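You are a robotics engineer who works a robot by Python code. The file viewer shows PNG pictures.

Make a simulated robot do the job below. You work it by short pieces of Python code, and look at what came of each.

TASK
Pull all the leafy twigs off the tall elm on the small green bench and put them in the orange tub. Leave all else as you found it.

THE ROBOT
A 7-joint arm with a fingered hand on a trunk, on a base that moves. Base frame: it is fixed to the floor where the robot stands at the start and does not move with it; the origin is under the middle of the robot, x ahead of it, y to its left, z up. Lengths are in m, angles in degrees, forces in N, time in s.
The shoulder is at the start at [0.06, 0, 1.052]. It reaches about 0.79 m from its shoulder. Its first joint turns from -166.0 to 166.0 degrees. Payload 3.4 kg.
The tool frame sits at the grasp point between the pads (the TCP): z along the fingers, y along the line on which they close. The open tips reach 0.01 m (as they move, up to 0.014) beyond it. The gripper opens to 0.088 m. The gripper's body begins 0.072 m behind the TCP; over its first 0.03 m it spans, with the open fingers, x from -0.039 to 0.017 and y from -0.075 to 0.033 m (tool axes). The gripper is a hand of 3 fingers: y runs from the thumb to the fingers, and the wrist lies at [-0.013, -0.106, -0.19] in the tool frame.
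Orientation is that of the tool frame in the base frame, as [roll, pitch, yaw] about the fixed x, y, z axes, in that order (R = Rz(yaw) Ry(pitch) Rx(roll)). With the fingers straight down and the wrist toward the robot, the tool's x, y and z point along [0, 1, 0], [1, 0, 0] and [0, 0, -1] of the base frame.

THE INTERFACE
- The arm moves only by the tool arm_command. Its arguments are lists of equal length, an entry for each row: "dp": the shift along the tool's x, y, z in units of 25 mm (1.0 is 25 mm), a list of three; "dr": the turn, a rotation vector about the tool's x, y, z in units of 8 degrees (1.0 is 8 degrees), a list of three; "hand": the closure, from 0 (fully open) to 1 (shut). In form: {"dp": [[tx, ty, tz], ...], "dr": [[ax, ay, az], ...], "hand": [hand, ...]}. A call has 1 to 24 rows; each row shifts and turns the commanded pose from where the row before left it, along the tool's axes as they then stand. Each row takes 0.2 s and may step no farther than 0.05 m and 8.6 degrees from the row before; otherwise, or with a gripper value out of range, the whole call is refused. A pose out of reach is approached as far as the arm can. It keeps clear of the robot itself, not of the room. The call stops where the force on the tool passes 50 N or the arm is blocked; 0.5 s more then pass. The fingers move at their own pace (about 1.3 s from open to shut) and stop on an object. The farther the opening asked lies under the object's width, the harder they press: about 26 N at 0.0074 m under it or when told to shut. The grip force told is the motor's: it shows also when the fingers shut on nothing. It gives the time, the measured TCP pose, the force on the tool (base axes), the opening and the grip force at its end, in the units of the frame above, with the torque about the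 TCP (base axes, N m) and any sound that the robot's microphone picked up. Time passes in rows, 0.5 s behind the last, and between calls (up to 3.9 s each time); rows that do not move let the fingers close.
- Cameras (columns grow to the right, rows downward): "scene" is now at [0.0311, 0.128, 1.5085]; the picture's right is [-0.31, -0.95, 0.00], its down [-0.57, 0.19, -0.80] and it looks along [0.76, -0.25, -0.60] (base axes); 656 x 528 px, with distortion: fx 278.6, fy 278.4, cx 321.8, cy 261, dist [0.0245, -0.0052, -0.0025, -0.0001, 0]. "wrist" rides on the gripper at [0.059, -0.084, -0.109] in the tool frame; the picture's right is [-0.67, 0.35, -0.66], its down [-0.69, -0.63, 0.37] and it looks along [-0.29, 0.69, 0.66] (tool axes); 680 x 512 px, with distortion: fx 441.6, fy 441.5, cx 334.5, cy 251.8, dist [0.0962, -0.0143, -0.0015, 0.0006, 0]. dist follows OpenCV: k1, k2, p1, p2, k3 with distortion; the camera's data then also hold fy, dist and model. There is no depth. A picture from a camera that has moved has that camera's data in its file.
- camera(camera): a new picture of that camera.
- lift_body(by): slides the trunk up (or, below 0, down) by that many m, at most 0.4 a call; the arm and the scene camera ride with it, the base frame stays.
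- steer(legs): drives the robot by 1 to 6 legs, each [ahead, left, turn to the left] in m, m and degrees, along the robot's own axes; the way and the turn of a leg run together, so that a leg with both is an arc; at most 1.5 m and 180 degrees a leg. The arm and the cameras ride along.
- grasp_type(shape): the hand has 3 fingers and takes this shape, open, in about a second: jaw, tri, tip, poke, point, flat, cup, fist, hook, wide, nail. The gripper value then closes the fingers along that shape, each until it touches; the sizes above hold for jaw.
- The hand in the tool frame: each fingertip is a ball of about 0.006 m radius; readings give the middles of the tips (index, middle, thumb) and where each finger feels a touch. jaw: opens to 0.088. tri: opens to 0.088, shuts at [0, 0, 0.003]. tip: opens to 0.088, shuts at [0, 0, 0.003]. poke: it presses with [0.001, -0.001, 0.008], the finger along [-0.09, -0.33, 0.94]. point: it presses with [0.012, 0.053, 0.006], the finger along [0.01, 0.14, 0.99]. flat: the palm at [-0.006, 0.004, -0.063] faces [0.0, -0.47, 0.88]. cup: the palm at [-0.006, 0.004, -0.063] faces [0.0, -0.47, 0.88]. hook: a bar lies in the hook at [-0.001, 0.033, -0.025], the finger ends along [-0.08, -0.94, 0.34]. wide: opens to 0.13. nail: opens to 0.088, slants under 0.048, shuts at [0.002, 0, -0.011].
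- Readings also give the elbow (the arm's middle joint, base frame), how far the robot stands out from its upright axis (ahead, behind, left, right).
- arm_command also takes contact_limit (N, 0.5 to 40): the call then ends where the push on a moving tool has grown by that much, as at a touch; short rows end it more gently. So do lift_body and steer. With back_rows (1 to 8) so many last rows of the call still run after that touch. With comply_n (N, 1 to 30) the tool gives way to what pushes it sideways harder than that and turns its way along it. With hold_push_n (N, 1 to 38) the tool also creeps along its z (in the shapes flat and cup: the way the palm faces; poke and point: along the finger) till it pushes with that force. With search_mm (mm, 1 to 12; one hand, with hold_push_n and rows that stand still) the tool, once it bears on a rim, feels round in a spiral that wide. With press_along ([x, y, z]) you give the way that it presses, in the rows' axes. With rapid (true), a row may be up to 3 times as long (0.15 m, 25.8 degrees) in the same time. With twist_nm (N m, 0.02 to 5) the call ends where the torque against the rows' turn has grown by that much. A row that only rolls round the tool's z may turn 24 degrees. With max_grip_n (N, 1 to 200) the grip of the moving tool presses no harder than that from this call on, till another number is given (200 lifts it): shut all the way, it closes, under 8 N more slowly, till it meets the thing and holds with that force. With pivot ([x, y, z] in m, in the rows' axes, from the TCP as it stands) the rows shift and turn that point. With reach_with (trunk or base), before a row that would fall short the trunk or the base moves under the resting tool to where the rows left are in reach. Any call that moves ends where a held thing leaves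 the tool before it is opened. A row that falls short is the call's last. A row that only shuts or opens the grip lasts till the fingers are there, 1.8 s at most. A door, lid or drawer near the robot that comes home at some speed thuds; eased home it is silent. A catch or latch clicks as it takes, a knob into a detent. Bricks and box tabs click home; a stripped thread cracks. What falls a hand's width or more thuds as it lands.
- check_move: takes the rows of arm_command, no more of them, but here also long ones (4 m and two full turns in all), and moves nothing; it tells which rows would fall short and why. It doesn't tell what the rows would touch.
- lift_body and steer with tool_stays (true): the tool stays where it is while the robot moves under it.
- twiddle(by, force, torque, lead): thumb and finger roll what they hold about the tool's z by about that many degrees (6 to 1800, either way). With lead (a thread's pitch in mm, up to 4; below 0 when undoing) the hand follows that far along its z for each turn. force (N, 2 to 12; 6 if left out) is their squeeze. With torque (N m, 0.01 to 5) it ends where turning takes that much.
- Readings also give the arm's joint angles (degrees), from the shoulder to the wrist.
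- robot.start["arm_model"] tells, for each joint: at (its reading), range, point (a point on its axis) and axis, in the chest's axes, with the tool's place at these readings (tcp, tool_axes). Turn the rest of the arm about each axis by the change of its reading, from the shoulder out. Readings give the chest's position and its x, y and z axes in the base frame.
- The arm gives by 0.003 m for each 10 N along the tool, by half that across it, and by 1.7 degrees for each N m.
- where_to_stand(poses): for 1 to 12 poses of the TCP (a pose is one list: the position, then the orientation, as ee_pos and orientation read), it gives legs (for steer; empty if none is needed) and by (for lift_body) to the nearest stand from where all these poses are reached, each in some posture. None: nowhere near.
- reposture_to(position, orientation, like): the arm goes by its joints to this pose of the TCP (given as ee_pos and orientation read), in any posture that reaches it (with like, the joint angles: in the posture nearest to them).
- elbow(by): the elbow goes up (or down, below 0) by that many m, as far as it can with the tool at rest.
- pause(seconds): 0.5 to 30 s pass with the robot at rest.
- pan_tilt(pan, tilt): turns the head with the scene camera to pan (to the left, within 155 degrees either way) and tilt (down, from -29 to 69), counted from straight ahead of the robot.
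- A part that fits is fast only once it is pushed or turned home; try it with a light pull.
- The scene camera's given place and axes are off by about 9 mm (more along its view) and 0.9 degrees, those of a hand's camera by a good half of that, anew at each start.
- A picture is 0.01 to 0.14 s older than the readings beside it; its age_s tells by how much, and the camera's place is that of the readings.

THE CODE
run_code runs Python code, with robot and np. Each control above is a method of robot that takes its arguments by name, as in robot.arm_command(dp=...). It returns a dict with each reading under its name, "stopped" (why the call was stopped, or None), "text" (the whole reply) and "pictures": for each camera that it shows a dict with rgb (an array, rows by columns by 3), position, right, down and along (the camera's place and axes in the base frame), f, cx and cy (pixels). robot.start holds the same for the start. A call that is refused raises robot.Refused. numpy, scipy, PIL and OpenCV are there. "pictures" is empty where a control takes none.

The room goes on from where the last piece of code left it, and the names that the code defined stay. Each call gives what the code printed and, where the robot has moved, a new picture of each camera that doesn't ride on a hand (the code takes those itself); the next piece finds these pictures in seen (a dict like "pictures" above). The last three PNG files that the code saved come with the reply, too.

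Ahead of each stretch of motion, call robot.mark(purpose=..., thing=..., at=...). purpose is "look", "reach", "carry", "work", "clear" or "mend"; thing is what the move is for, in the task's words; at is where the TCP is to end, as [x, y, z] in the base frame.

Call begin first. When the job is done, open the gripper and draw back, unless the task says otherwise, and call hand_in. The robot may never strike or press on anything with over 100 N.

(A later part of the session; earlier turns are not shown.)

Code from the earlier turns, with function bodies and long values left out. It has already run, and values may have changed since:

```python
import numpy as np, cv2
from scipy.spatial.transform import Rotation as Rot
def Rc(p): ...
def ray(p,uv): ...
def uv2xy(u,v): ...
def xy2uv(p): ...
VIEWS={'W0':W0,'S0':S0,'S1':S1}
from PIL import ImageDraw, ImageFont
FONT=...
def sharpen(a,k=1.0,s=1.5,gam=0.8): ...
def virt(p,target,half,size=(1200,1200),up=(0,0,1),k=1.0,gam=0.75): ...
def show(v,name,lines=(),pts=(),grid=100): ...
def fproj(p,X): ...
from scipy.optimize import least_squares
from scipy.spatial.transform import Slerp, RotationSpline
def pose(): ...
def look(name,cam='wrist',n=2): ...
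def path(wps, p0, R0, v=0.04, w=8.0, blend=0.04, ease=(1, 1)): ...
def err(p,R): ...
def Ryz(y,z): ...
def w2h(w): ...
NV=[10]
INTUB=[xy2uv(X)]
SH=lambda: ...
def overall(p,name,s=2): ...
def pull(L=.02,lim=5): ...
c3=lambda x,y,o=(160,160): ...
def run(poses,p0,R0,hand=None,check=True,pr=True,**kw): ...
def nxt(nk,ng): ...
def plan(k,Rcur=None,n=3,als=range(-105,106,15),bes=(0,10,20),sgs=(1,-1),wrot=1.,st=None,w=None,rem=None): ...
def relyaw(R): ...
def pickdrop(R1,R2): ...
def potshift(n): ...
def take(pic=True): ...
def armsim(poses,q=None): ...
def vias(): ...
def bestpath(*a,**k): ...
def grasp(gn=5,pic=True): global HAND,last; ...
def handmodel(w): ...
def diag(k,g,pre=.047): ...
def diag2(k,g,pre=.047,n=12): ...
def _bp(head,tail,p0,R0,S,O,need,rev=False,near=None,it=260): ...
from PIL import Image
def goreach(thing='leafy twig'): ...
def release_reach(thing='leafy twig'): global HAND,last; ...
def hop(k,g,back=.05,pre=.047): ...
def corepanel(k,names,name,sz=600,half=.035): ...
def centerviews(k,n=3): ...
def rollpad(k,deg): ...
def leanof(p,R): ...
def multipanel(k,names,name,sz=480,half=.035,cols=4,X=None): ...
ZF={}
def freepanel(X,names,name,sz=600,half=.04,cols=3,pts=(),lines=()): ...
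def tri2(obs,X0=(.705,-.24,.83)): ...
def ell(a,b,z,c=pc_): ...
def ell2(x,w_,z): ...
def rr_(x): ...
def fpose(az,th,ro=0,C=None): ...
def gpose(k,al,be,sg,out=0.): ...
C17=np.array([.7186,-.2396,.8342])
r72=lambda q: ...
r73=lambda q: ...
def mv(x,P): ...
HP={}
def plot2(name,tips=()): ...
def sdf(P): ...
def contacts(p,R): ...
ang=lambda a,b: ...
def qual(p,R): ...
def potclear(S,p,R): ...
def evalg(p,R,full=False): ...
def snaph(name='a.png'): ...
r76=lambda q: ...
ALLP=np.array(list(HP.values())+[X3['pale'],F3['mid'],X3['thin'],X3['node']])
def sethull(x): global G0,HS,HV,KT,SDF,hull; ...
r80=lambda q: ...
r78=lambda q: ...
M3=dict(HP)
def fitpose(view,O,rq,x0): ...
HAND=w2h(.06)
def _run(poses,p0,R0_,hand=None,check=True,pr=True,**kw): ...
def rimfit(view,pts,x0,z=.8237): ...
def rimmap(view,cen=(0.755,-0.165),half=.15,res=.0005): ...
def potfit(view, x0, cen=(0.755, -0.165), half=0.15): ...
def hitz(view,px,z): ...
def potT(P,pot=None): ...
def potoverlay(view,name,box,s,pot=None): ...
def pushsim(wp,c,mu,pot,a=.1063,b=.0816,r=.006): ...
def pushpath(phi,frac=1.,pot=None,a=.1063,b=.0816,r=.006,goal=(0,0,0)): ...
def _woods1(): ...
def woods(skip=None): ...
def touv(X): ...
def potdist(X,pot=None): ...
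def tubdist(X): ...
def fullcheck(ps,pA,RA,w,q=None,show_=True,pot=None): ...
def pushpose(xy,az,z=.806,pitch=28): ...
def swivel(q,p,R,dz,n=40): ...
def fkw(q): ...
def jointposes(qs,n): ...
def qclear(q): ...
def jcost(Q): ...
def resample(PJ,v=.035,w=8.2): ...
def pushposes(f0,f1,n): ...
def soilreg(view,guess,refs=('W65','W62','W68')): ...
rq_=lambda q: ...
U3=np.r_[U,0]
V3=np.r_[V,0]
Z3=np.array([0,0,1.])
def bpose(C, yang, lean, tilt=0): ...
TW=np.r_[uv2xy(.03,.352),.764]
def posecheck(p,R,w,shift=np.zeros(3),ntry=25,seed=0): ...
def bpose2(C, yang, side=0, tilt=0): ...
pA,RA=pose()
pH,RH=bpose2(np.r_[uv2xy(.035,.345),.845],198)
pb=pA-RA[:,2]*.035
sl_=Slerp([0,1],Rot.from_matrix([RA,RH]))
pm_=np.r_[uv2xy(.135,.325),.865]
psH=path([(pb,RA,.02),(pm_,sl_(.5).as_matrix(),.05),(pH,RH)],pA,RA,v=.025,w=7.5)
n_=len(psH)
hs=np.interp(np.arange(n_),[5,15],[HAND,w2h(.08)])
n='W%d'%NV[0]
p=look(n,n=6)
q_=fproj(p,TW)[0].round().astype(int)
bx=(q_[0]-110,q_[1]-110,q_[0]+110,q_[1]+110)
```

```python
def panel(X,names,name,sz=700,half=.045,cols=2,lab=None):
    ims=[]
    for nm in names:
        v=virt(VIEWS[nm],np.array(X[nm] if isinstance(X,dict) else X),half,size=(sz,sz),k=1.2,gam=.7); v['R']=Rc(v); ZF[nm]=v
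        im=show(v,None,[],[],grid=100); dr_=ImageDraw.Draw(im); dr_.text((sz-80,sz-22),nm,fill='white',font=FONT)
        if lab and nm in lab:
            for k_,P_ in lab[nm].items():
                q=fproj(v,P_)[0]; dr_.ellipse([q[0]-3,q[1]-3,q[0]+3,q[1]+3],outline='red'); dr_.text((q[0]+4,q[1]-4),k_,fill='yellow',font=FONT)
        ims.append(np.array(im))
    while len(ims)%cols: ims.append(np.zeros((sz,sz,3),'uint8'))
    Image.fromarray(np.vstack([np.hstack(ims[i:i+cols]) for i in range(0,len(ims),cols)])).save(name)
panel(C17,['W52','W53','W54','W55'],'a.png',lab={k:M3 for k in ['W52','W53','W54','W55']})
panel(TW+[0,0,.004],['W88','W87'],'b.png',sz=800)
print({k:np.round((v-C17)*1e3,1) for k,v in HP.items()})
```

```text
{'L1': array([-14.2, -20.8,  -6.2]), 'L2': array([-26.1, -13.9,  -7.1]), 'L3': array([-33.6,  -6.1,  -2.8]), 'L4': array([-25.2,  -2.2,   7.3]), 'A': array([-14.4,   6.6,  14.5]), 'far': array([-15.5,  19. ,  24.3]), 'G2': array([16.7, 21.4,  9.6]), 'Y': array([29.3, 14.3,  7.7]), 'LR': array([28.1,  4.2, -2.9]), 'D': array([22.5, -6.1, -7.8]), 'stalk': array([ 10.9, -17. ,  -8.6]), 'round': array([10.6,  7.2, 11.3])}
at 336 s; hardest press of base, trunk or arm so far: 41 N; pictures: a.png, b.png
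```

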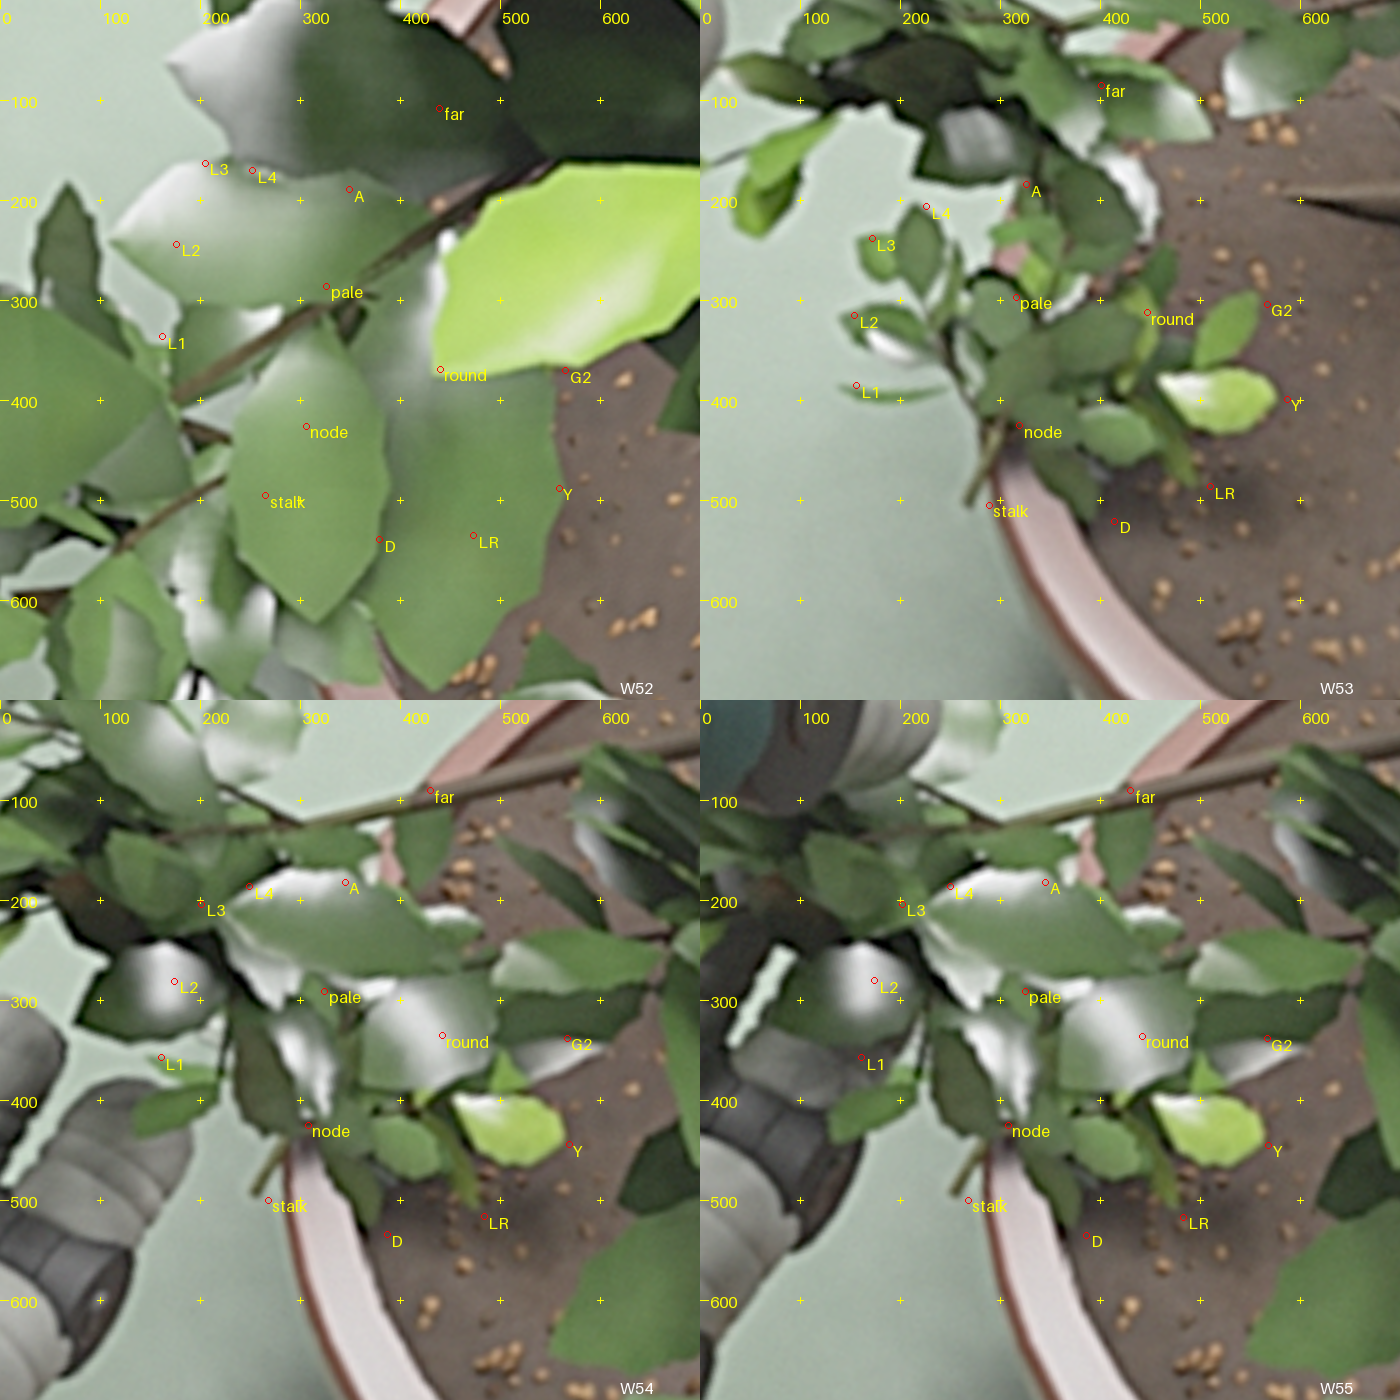

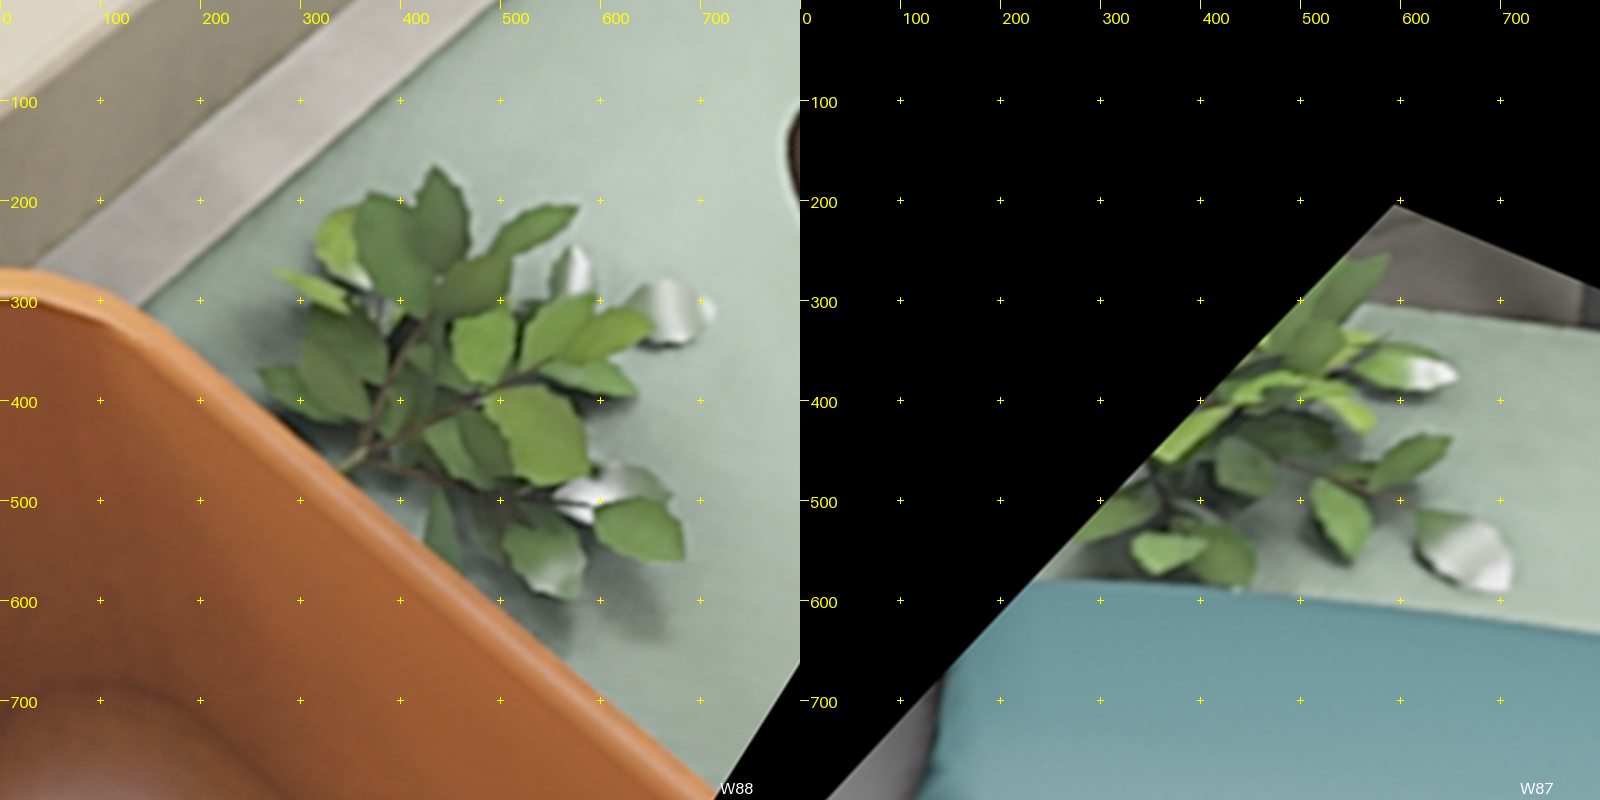

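```python
for k in VIEWS:
    if k.startswith('S'): print(k,VIEWS[k].get('state',{}).get('t'),fproj(VIEWS[k],TW)[0].round(),end=' | ')
print()
cand=[]
for k,v_ in VIEWS.items():
    if k.startswith('W') and 'state' in v_:
        q_=fproj(v_,TW)[0]; zc=(TW-v_['position'])@Rc(v_)[:,2]
        if zc>0 and 0<q_[0]<680 and 0<q_[1]<512: cand.append(k); print(k,v_['state'].get('t'),q_.round(),round(zc,2),end=' | ')
panel(C17,['W57','W60','W62','W64','W65','W67'],'a.png',sz=560,cols=3,half=.05)
print(len(INTUB),np.round(INTUB,3).tolist())
```

```text
S0 None [396. 297.] | S1 None [124. 340.] | S2 6.5 [381. 268.] | S3 9.1 [329. 255.] | S4 11.4 [290. 263.] | S5 13.9 [263. 308.] | S6 16.5 [263. 308.] | S7 36.7 [265. 317.] | S17 224.9 [266. 317.] | S18 312.1 [266. 317.] | S19 313.3 [266. 317.] | S20 317.4 [266. 317.] | S21 324.5 [266. 317.] | S22 329.4 [266. 317.] | S23 331.5 [266. 317.] | Sx331 331.5 [266. 317.] | 
W0 0.0 [297. 322.] 0.73 | W1 6.5 [293. 306.] 0.74 | W2 9.1 [263. 189.] 0.79 | W3 11.4 [191. 115.] 0.75 | W4 13.9 [11. 83.] 0.58 | W5 16.5 [142. 125.] 0.47 | W6 19.3 [220. 117.] 0.5 | W7 21.3 [238.  99.] 0.48 | W8 23.4 [238.  99.] 0.48 | W10 32.9 [409. 248.] 0.52 | W11 35.3 [437. 236.] 0.49 | W12 36.7 [437. 235.] 0.49 | W13 44.1 [366.  30.] 0.39 | W23 89.3 [ 92. 361.] 0.49 | W24 91.8 [110. 345.] 0.46 | W25 93.6 [110. 345.] 0.46 | W26 104.8 [  5. 306.] 0.41 | W27 107.3 [ 23. 282.] 0.38 | W28 109.0 [ 23. 282.] 0.38 | W29 110.1 [ 21. 281.] 0.38 | W30 122.6 [106. 285.] 0.5 | W31 125.0 [122. 269.] 0.46 | W32 126.8 [121. 269.] 0.46 | W33 138.7 [  6. 371.] 0.42 | W34 141.2 [ 25. 355.] 0.39 | W35 143.2 [ 25. 355.] 0.39 | W40 172.7 [ 89. 327.] 0.47 | W41 175.9 [107. 308.] 0.44 | W42 177.6 [107. 308.] 0.44 | W43 189.6 [102. 350.] 0.42 | W44 192.0 [124. 325.] 0.39 | W45 193.7 [124.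 325.] 0.39 | W46 205.2 [215. 247.] 0.48 | W47 207.6 [242. 223.] 0.45 | W48 209.4 [242. 223.] 0.45 | W49 220.2 [465.  60.] 0.3 | W50 222.7 [536.   8.] 0.28 | W51 224.9 [536.   9.] 0.28 | W52 224.9 [536.   9.] 0.28 | W53 227.1 [497. 260.] 0.31 | W54 229.8 [575. 220.] 0.28 | W55 231.7 [576. 220.] 0.28 | W56 239.2 [460. 331.] 0.39 | W57 241.8 [514. 320.] 0.35 | W58 243.9 [513. 320.] 0.35 | W59 251.5 [516. 225.] 0.37 | W60 253.8 [576. 196.] 0.35 | W61 255.8 [575. 196.] 0.35 | W62 264.0 [483. 340.] 0.45 | W63 266.4 [491. 260.] 0.44 | W64 268.1 [492. 258.] 0.44 | W65 275.3 [532. 414.] 0.42 | W66 277.9 [591. 399.] 0.39 | W67 280.0 [591. 399.] 0.39 | W86 331.5 [674. 433.] 0.23 | W87 331.5 [674. 433.] 0.23 | W88 336.3 [195. 360.] 0.18 | 19 [[0.113, 0.517], [0.165, 0.445], [0.255, 0.48], [0.165, 0.55], [0.21, 0.515], [0.065, 0.515], [0.065, 0.475], [0.26, 0.555], [0.065, 0.555], [0.16, 0.475], [0.21, 0.555], [0.11, 0.555], [0.11, 0.44], [0.26, 0.44], [0.21, 0.44], [0.065, 0.44], [0.26, 0.515], [0.16, 0.515], [0.11, 0.44]]
at 336 s; hardest press of base, trunk or arm so far: 41 N; pictures: a.png
```

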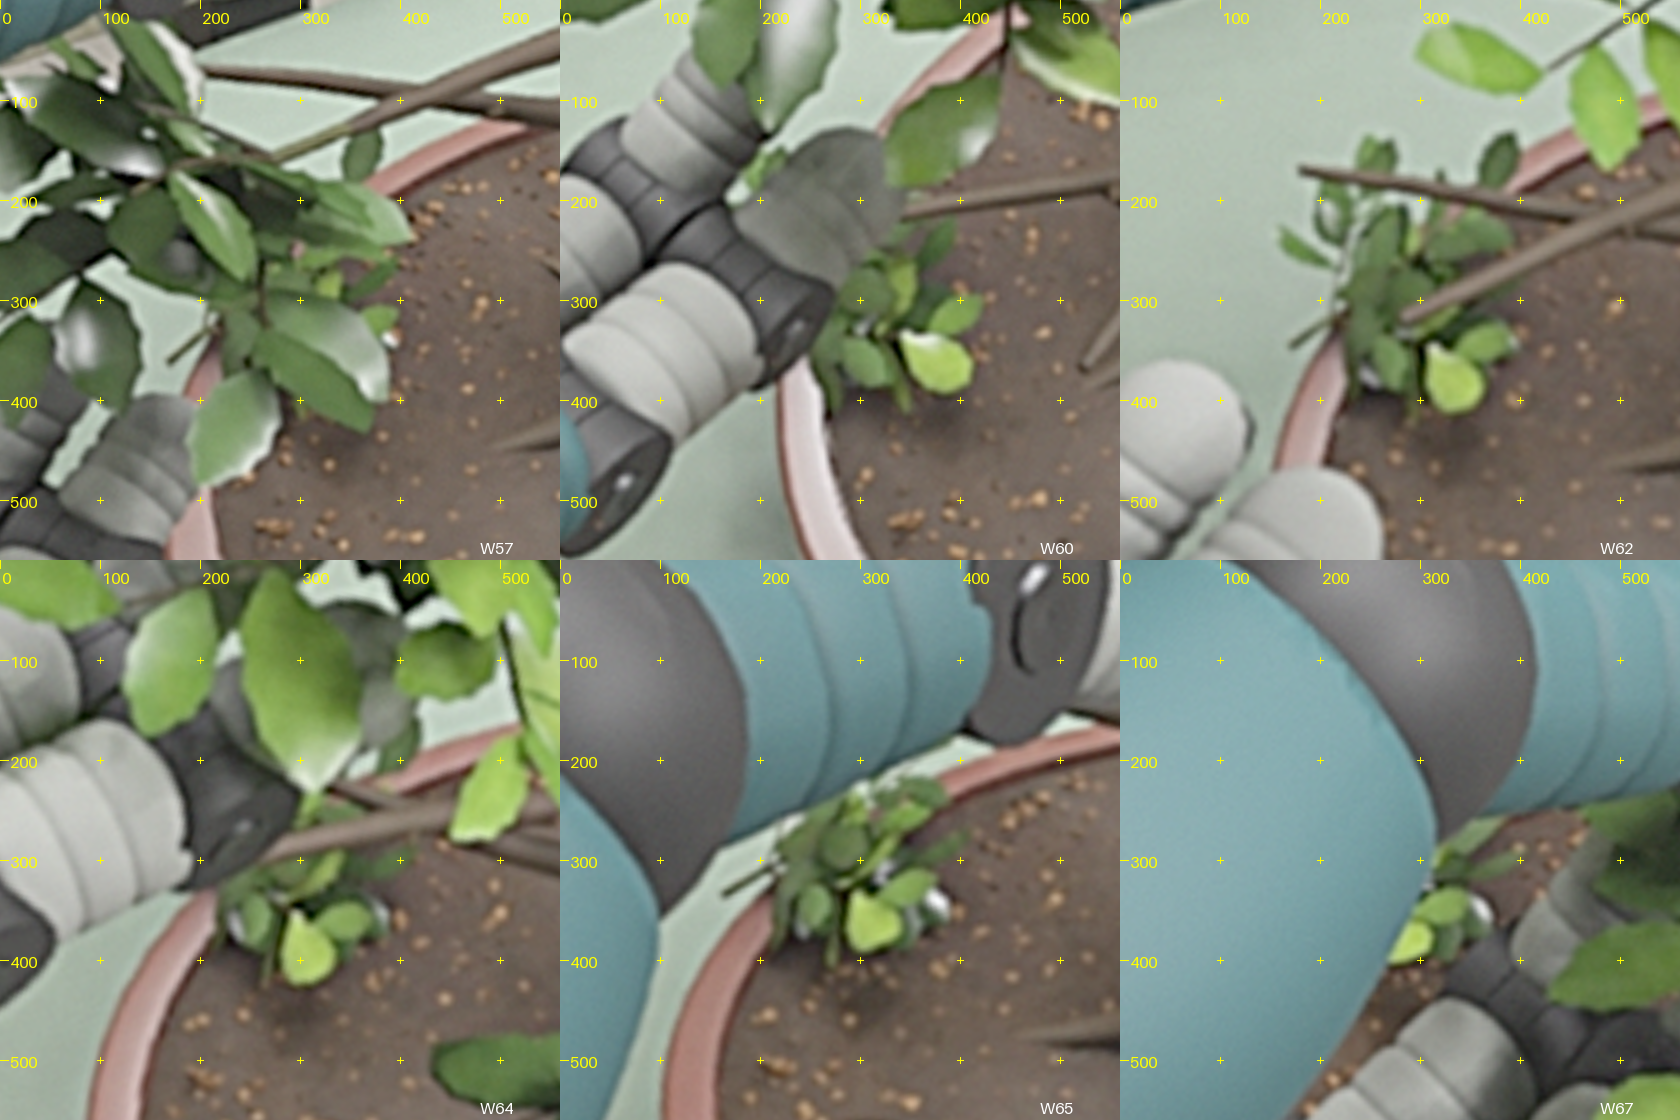

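```python
panel(TW,['W53','W56','W59','W62','W63','W65','W66','W67','S17','S18','S20','S21'],'a.png',sz=420,cols=4,half=.09)
late=[k for k in VIEWS if k in('W68','W69','W70','W71')]
panel(np.array([.70,-.26,.82]),['W68','W69','W70','W71'],'b.png',sz=700,cols=2,half=.09)
```

```text
at 336 s; hardest press of base, trunk or arm so far: 41 N; pictures: a.png, b.png
```

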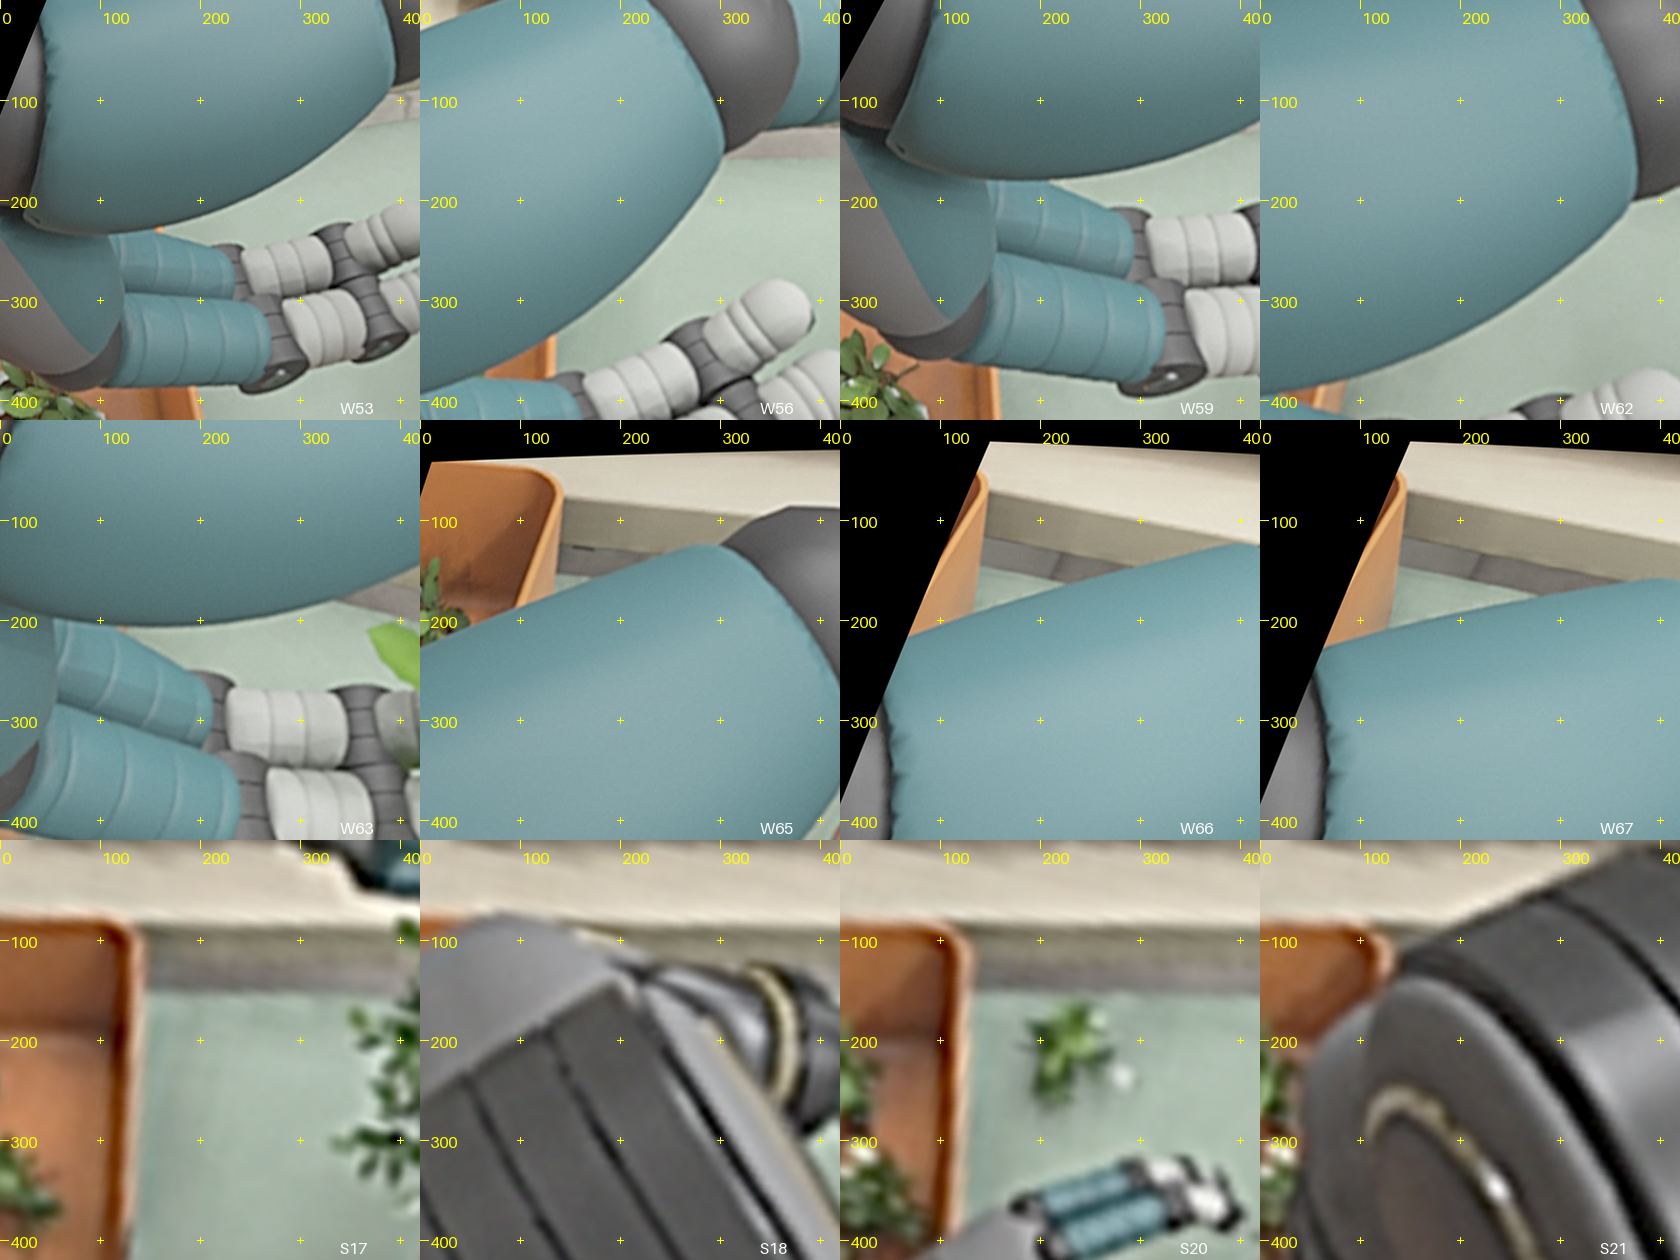

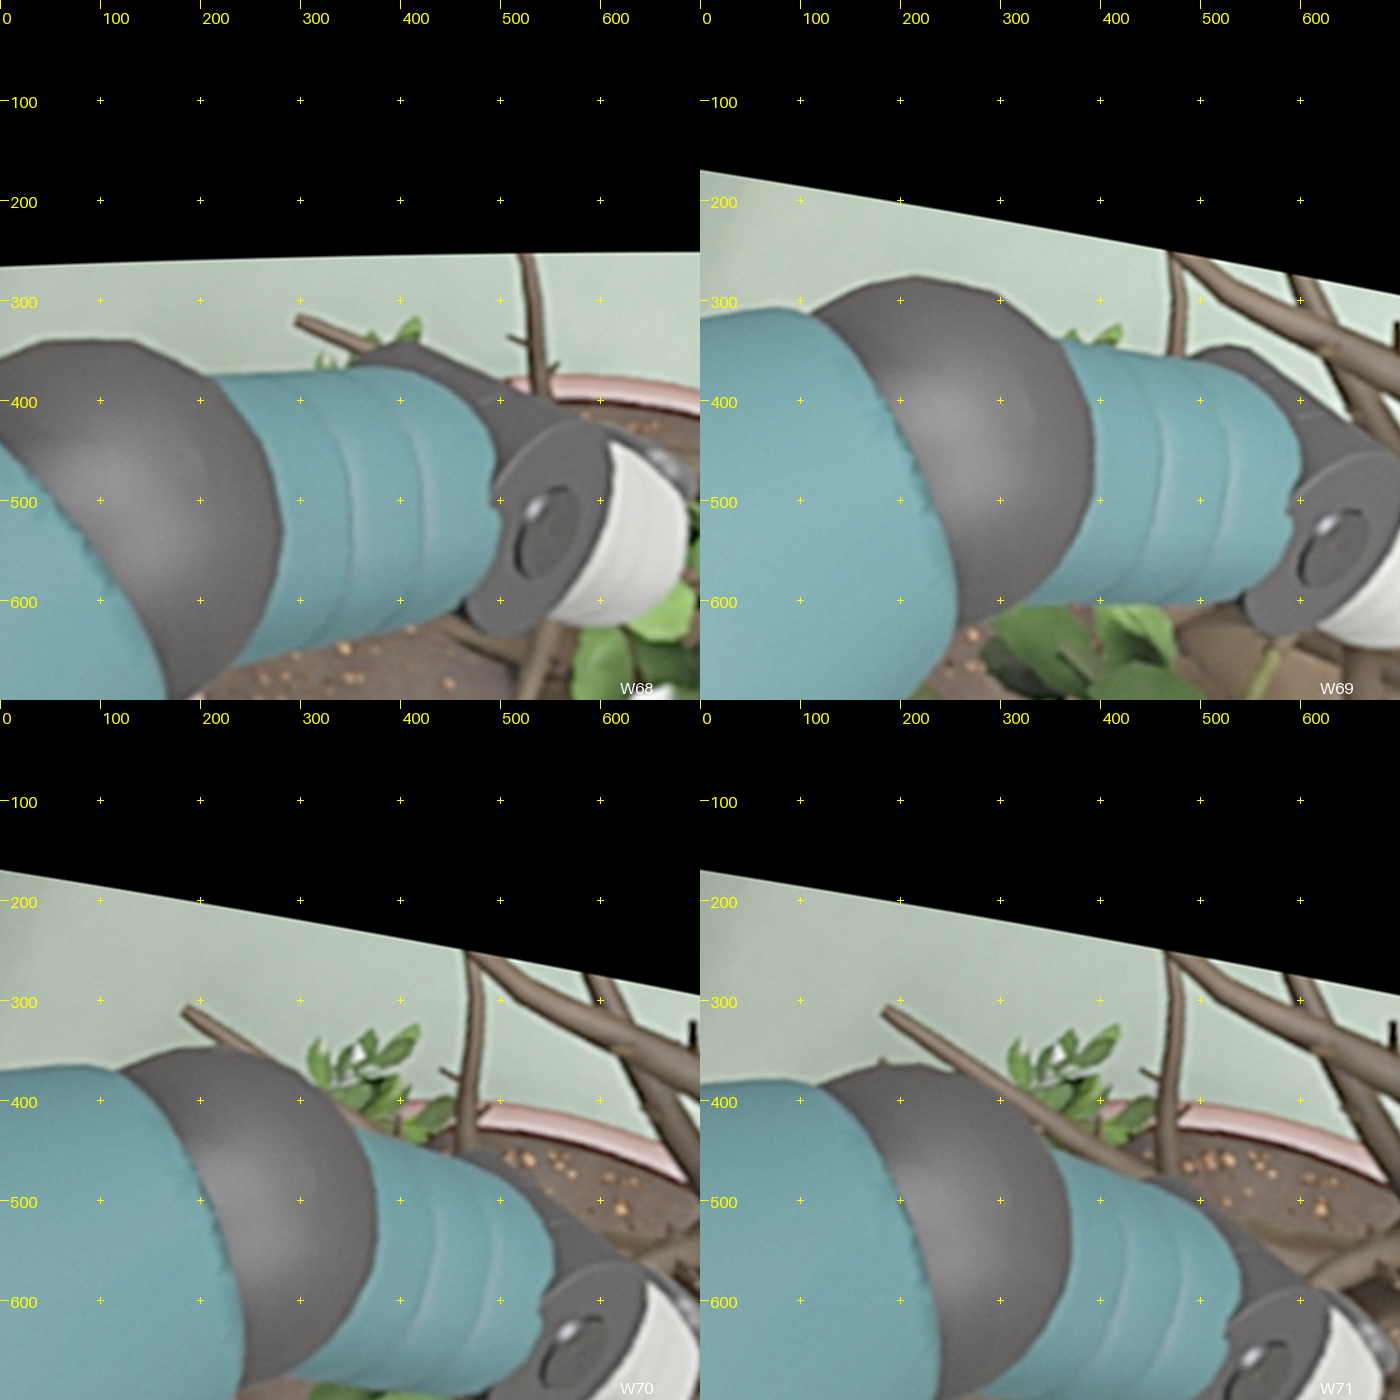

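```python
panel(TW+[0,0,.004],['W88','W87'],'b.png',sz=800)
def zray(v,q):
    d=v['R']@np.array([(q[0]-v['cx'])/v['f'],(q[1]-v['cy'])/v['fy'],1.]); return np.array(v['position']),d
tips88={'far':(716,305),'g2':(578,245),'t1':(578,205),'t2':(435,165),'t3':(368,192),'yel':(330,210),'thin':(274,268),'lg':(260,369),'c1':(654,327),'c2':(637,396),'c3':(595,293),'big':(588,472),'r1':(684,558),'r2':(672,497),'r3':(578,597),'r4':(455,560),'node':(368,452),'ol':(303,345),'br':(512,310)}
im=Image.open('b.png').convert('RGB'); dr_=ImageDraw.Draw(im)
for k_,q in tips88.items():
    o_,d_=zray(ZF['W88'],q); dr_.ellipse([q[0]-3,q[1]-3,q[0]+3,q[1]+3],outline='red'); dr_.text((q[0]+4,q[1]-4),k_,fill='red',font=FONT)
    zs=np.array([.757,.767,.777,.787]); X=o_+d_[None]*((zs-o_[2])/d_[2])[:,None]; qq=fproj(ZF['W87'],X)+[800,0]
    dr_.line([tuple(a) for a in qq],fill='magenta')
    for a in qq: dr_.ellipse([a[0]-2,a[1]-2,a[0]+2,a[1]+2],fill='white')
    dr_.text((qq[0][0]+4,qq[0][1]-4),k_,fill='red',font=FONT)
    print(k_,touv(X[[0,2]]).round(3).tolist())
im.save('b.png'); im.crop((1000,150,1600,700)).resize((1200,1100),Image.BICUBIC).save('a.png')
```

```text
far [[0.046, 0.312, 0.757], [0.051, 0.323, 0.777]]
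g2 [[0.028, 0.316, 0.757], [0.035, 0.328, 0.777]]
t1 [[0.024, 0.311, 0.757], [0.031, 0.323, 0.777]]
t2 [[0.006, 0.319, 0.757], [0.016, 0.33, 0.777]]
t3 [[0.003, 0.328, 0.757], [0.012, 0.338, 0.777]]
yel [[0.001, 0.333, 0.757], [0.011, 0.343, 0.777]]
thin [[0.002, 0.344, 0.757], [0.012, 0.353, 0.777]]
lg [[0.011, 0.356, 0.757], [0.02, 0.363, 0.777]]
c1 [[0.042, 0.319, 0.757], [0.048, 0.33, 0.777]]
c2 [[0.047, 0.328, 0.757], [0.052, 0.338, 0.777]]
c3 [[0.034, 0.32, 0.757], [0.04, 0.331, 0.777]]
big [[0.049, 0.34, 0.757], [0.053, 0.349, 0.777]]
r1 [[0.064, 0.341, 0.757], [0.067, 0.35, 0.777]]
r2 [[0.058, 0.336, 0.757], [0.062, 0.345, 0.777]]
r3 [[0.058, 0.353, 0.757], [0.062, 0.36, 0.777]]
r4 [[0.045, 0.359, 0.757], [0.05, 0.365, 0.777]]
node [[0.028, 0.355, 0.757], [0.035, 0.362, 0.777]]
ol [[0.012, 0.35, 0.757], [0.021, 0.358, 0.777]]
br [[0.028, 0.329, 0.757], [0.035, 0.339, 0.777]]
at 336 s; hardest press of base, trunk or arm so far: 41 N; pictures: b.png, a.png
```

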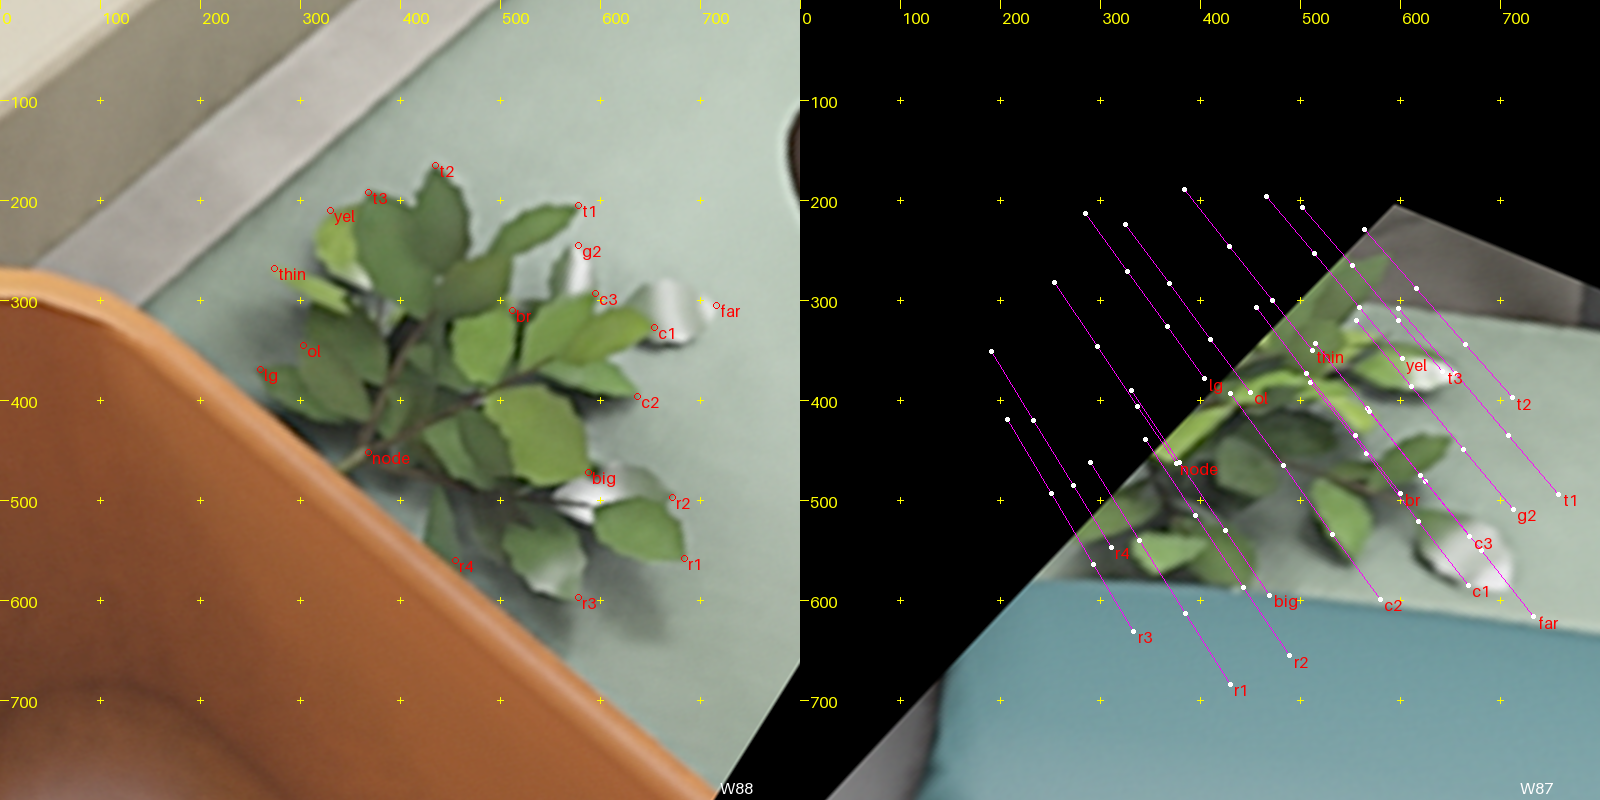

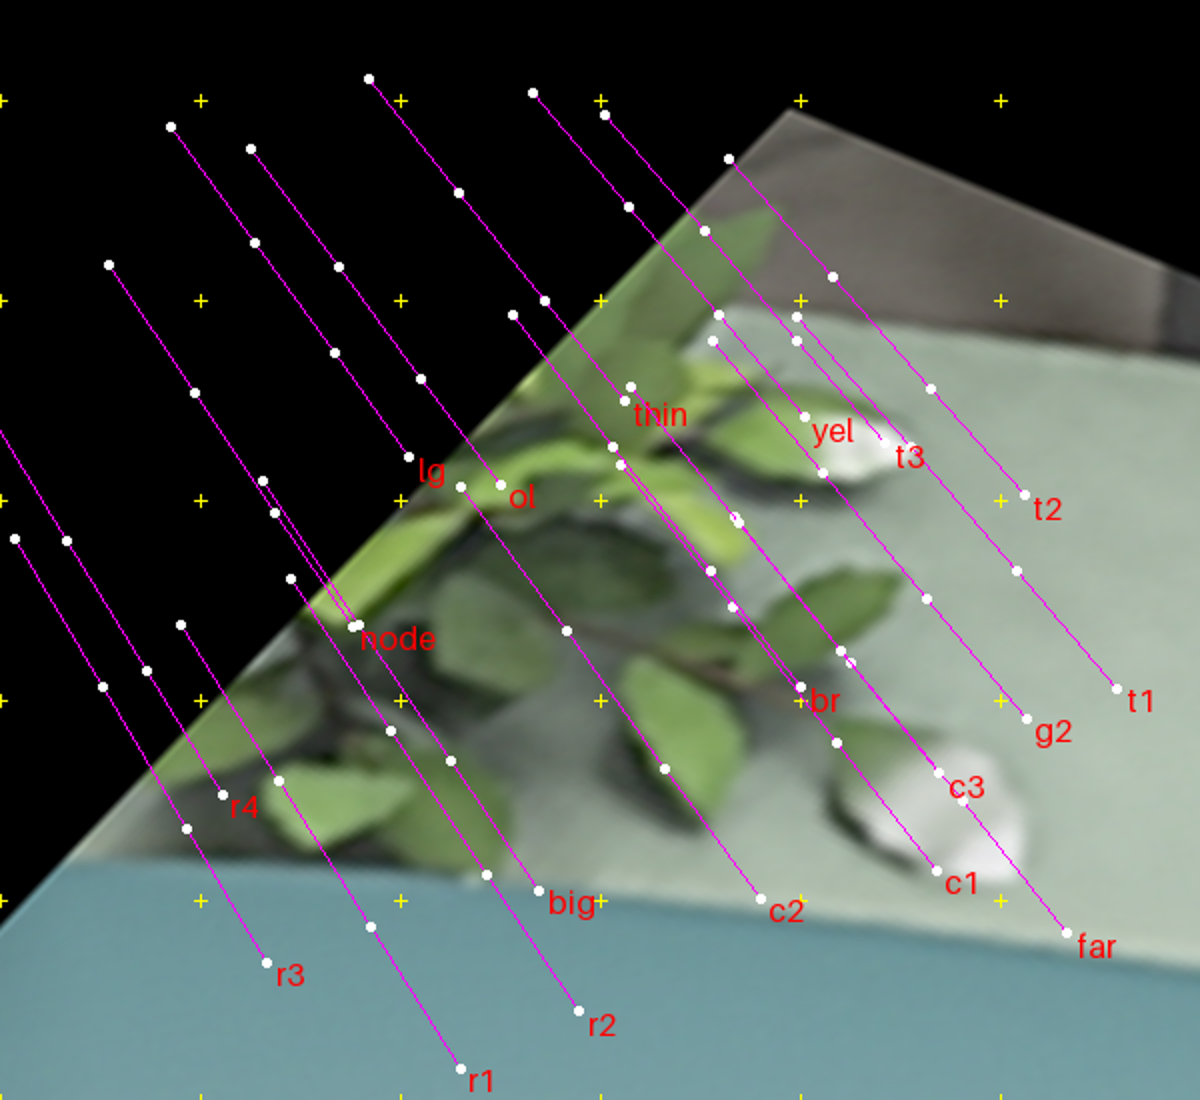

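```python
def uzray(v,q,virtual=False):
    if virtual: o_,d_=zray(v,q)
    else: o_,d_=ray(v,np.array(q,float))
    a=touv(np.array([o_,o_+d_])); return a[0],a[1]-a[0]
rows=[]
for tag,obs in (('top',[(VIEWS['W88'],(200,211.5),0),(VIEWS['W88'],(420,337),0),(ZF['W66'],(250,103),1),(ZF['S17'],(250,86),1),(ZF['S20'],(250,86),1)]),('bot',[(VIEWS['W88'],(200,254),0),(VIEWS['W88'],(400,354),0),(ZF['W66'],(220,139),1),(ZF['S17'],(250,122),1)]),('benchedge',[(VIEWS['W88'],(200,284.5),0),(VIEWS['W88'],(390,373),0),(ZF['S17'],(250,155),1)])):
    for v_,q,vi in obs:
        o_,d_=uzray(v_,q,vi); print(tag,[ (z,(o_+d_*(z-o_[2])/d_[2])[:2].round(3).tolist()) for z in(.757,.78,.80,.82)])
lines=[]
for (u_,z_),c in (((-.03,.82),'red'),((-.05,.80),'blue'),((-.07,.78),'magenta')): lines.append((np.array([[*uv2xy(u_,v_),z_] for v_ in(0.0,.2,.4,.6)]),c))
lines.append((np.array([[*uv2xy(-.008,v_),.757] for v_ in(0.0,.2,.4,.6)]),'yellow'))
freepanel(np.r_[uv2xy(-.03,.25),.79],['S0','S2','S3','W0','W2','W3'],'a.png',sz=560,half=.25,lines=lines)
```

```text
top [(0.757, [-0.043, 0.37]), (0.78, [-0.026, 0.376]), (0.8, [-0.011, 0.382]), (0.82, [0.004, 0.387])]
top [(0.757, [-0.04, 0.202]), (0.78, [-0.023, 0.229]), (0.8, [-0.009, 0.253]), (0.82, [0.006, 0.277])]
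top [(0.757, [-0.055, 0.358]), (0.78, [-0.027, 0.351]), (0.8, [-0.002, 0.344]), (0.82, [0.023, 0.338])]
top [(0.757, [-0.047, 0.335]), (0.78, [-0.027, 0.335]), (0.8, [-0.009, 0.335]), (0.82, [0.008, 0.336])]
top [(0.757, [-0.047, 0.335]), (0.78, [-0.027, 0.335]), (0.8, [-0.009, 0.335]), (0.82, [0.009, 0.336])]
bot [(0.757, [-0.021, 0.363]), (0.78, [-0.007, 0.37]), (0.8, [0.006, 0.376]), (0.82, [0.018, 0.383])]
bot [(0.757, [-0.021, 0.221]), (0.78, [-0.007, 0.246]), (0.8, [0.006, 0.268]), (0.82, [0.018, 0.29])]
bot [(0.757, [-0.025, 0.364]), (0.78, [0.002, 0.356]), (0.8, [0.025, 0.349]), (0.82, [0.048, 0.343])]
bot [(0.757, [-0.026, 0.335]), (0.78, [-0.006, 0.335]), (0.8, [0.011, 0.335]), (0.82, [0.028, 0.336])]
benchedge [(0.757, [-0.006, 0.358]), (0.78, [0.006, 0.366]), (0.8, [0.017, 0.373]), (0.82, [0.028, 0.379])]
benchedge [(0.757, [-0.006, 0.229]), (0.78, [0.006, 0.253]), (0.8, [0.017, 0.274]), (0.82, [0.028, 0.295])]
benchedge [(0.757, [-0.007, 0.335]), (0.78, [0.012, 0.335]), (0.8, [0.029, 0.335]), (0.82, [0.046, 0.336])]
at 336 s; hardest press of base, trunk or arm so far: 41 N; pictures: a.png
```

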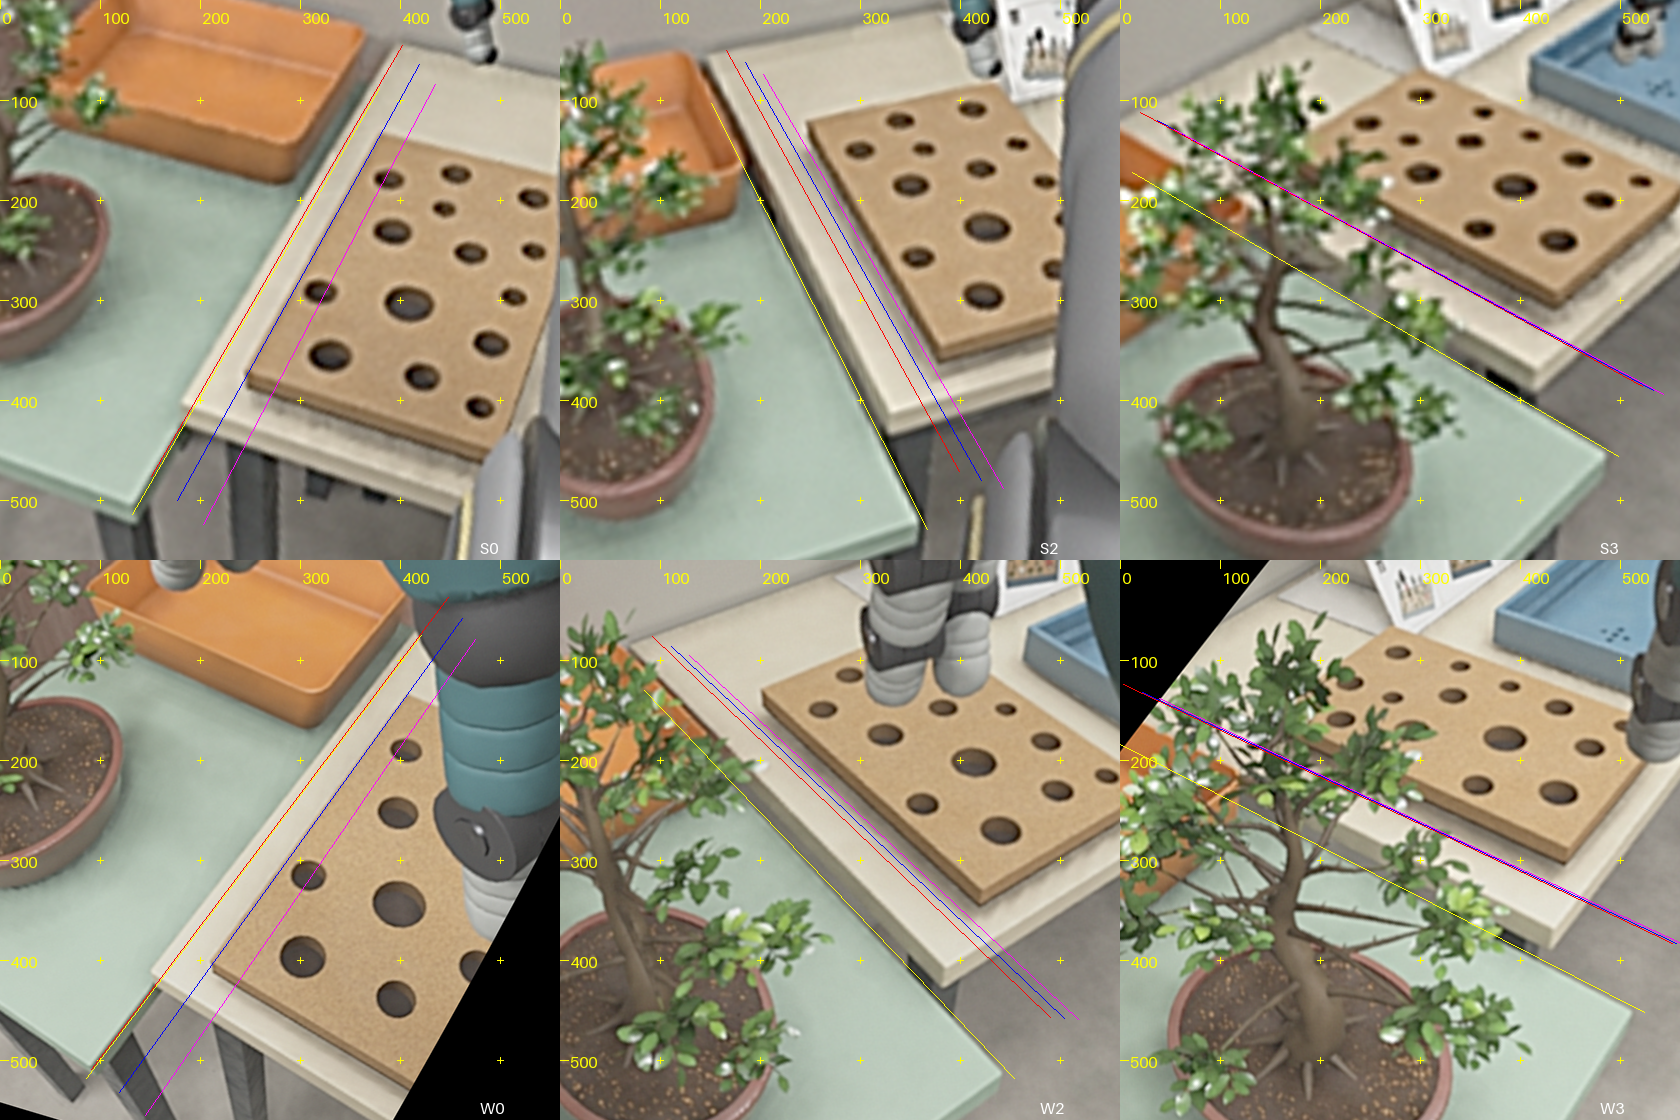

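```python
panel(TW+[0,0,.004],['W88','W87'],'b.png',sz=800)
obs88={'far':(716,305),'A':(637,396),'Y':(330,210),'LR':(274,268),'D':(260,369),'node':(368,452),'L1':(455,565),'L2':(578,597),'L3':(684,558),'L4':(672,497)}
obs87={'far':(708,588),'A':(552,563),'L4':(440,590)}
def res_(x,o88=obs88,o87=obs87):
    return np.concatenate([(fproj(ZF['W88'],mv(x,np.array([M3[n] for n in o88])))-np.array(list(o88.values()))).ravel(),(fproj(ZF['W87'],mv(x,np.array([M3[n] for n in o87])))-np.array(list(o87.values()))).ravel()])
sols=[]
for i in range(40):
    x0=np.r_[TW-C17,Rot.random(random_state=i).as_rotvec()]
    s_=least_squares(res_,x0,x_scale=[.001]*3+[.05]*3,loss='soft_l1',f_scale=10); sols.append((s_.cost,s_.x))
sols.sort(key=lambda a:a[0]); xb=sols[0][1]; print([round(a[0]) for a in sols[:8]],res_(xb).reshape(-1,2).round())
for n_ in M3: print(n_,touv(mv(xb,M3[n_][None]))[0].round(4))
print(touv(mv(xb,ALLP[12:])).round(4))
panel(TW+[0,0,.004],['W88','W87'],'b.png',sz=800,lab={k:{n_:mv(xb,M3[n_][None])[0] for n_ in M3} for k in('W88','W87')})
print('tub rim',[touv(hitz('W88',q,.821)[None])[0].round(4).tolist() for q in((196,285),(150,410),(117,505),(130,184),(10,123))])
```

```text
[629, 629, 629, 629, 629, 629, 629, 629] [[ -2.   4.]
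 [ -1.  -2.]
 [ 11.  -1.]
 [ -3.   6.]
 [ -8.  -4.]
 [  5. -10.]
 [ 10.  46.]
 [ -1.   0.]
 [ -1.   0.]
 [ -7.  -1.]
 [ -4.  -0.]
 [  5.   0.]
 [  3.  -4.]]
L1 [0.0512 0.3648 0.7642]
L2 [0.0606 0.3584 0.7721]
L3 [0.0665 0.3487 0.7748]
L4 [0.0591 0.3407 0.7665]
A [0.0478 0.3307 0.7624]
far [0.0472 0.3148 0.7615]
G2 [0.0135 0.3253 0.7653]
Y [0.0031 0.3335 0.7595]
LR [0.005  0.3477 0.7629]
D [0.0122 0.3582 0.7629]
stalk [0.026  0.3661 0.761 ]
round [0.0233 0.335  0.7581]
node [0.0294 0.356  0.7625]
pale [0.0416 0.3433 0.7672]
[[0.0416 0.3433 0.7672]
 [0.0168 0.3485 0.7603]
 [0.0489 0.3447 0.7672]
 [0.0294 0.356  0.7625]]
tub rim [[0.0291, 0.3808, 0.821], [0.0652, 0.3811, 0.821], [0.085, 0.3807, 0.821], [0.0081, 0.4085, 0.821], [0.0089, 0.4378, 0.821]]
at 336 s; hardest press of base, trunk or arm so far: 41 N; pictures: b.png
```

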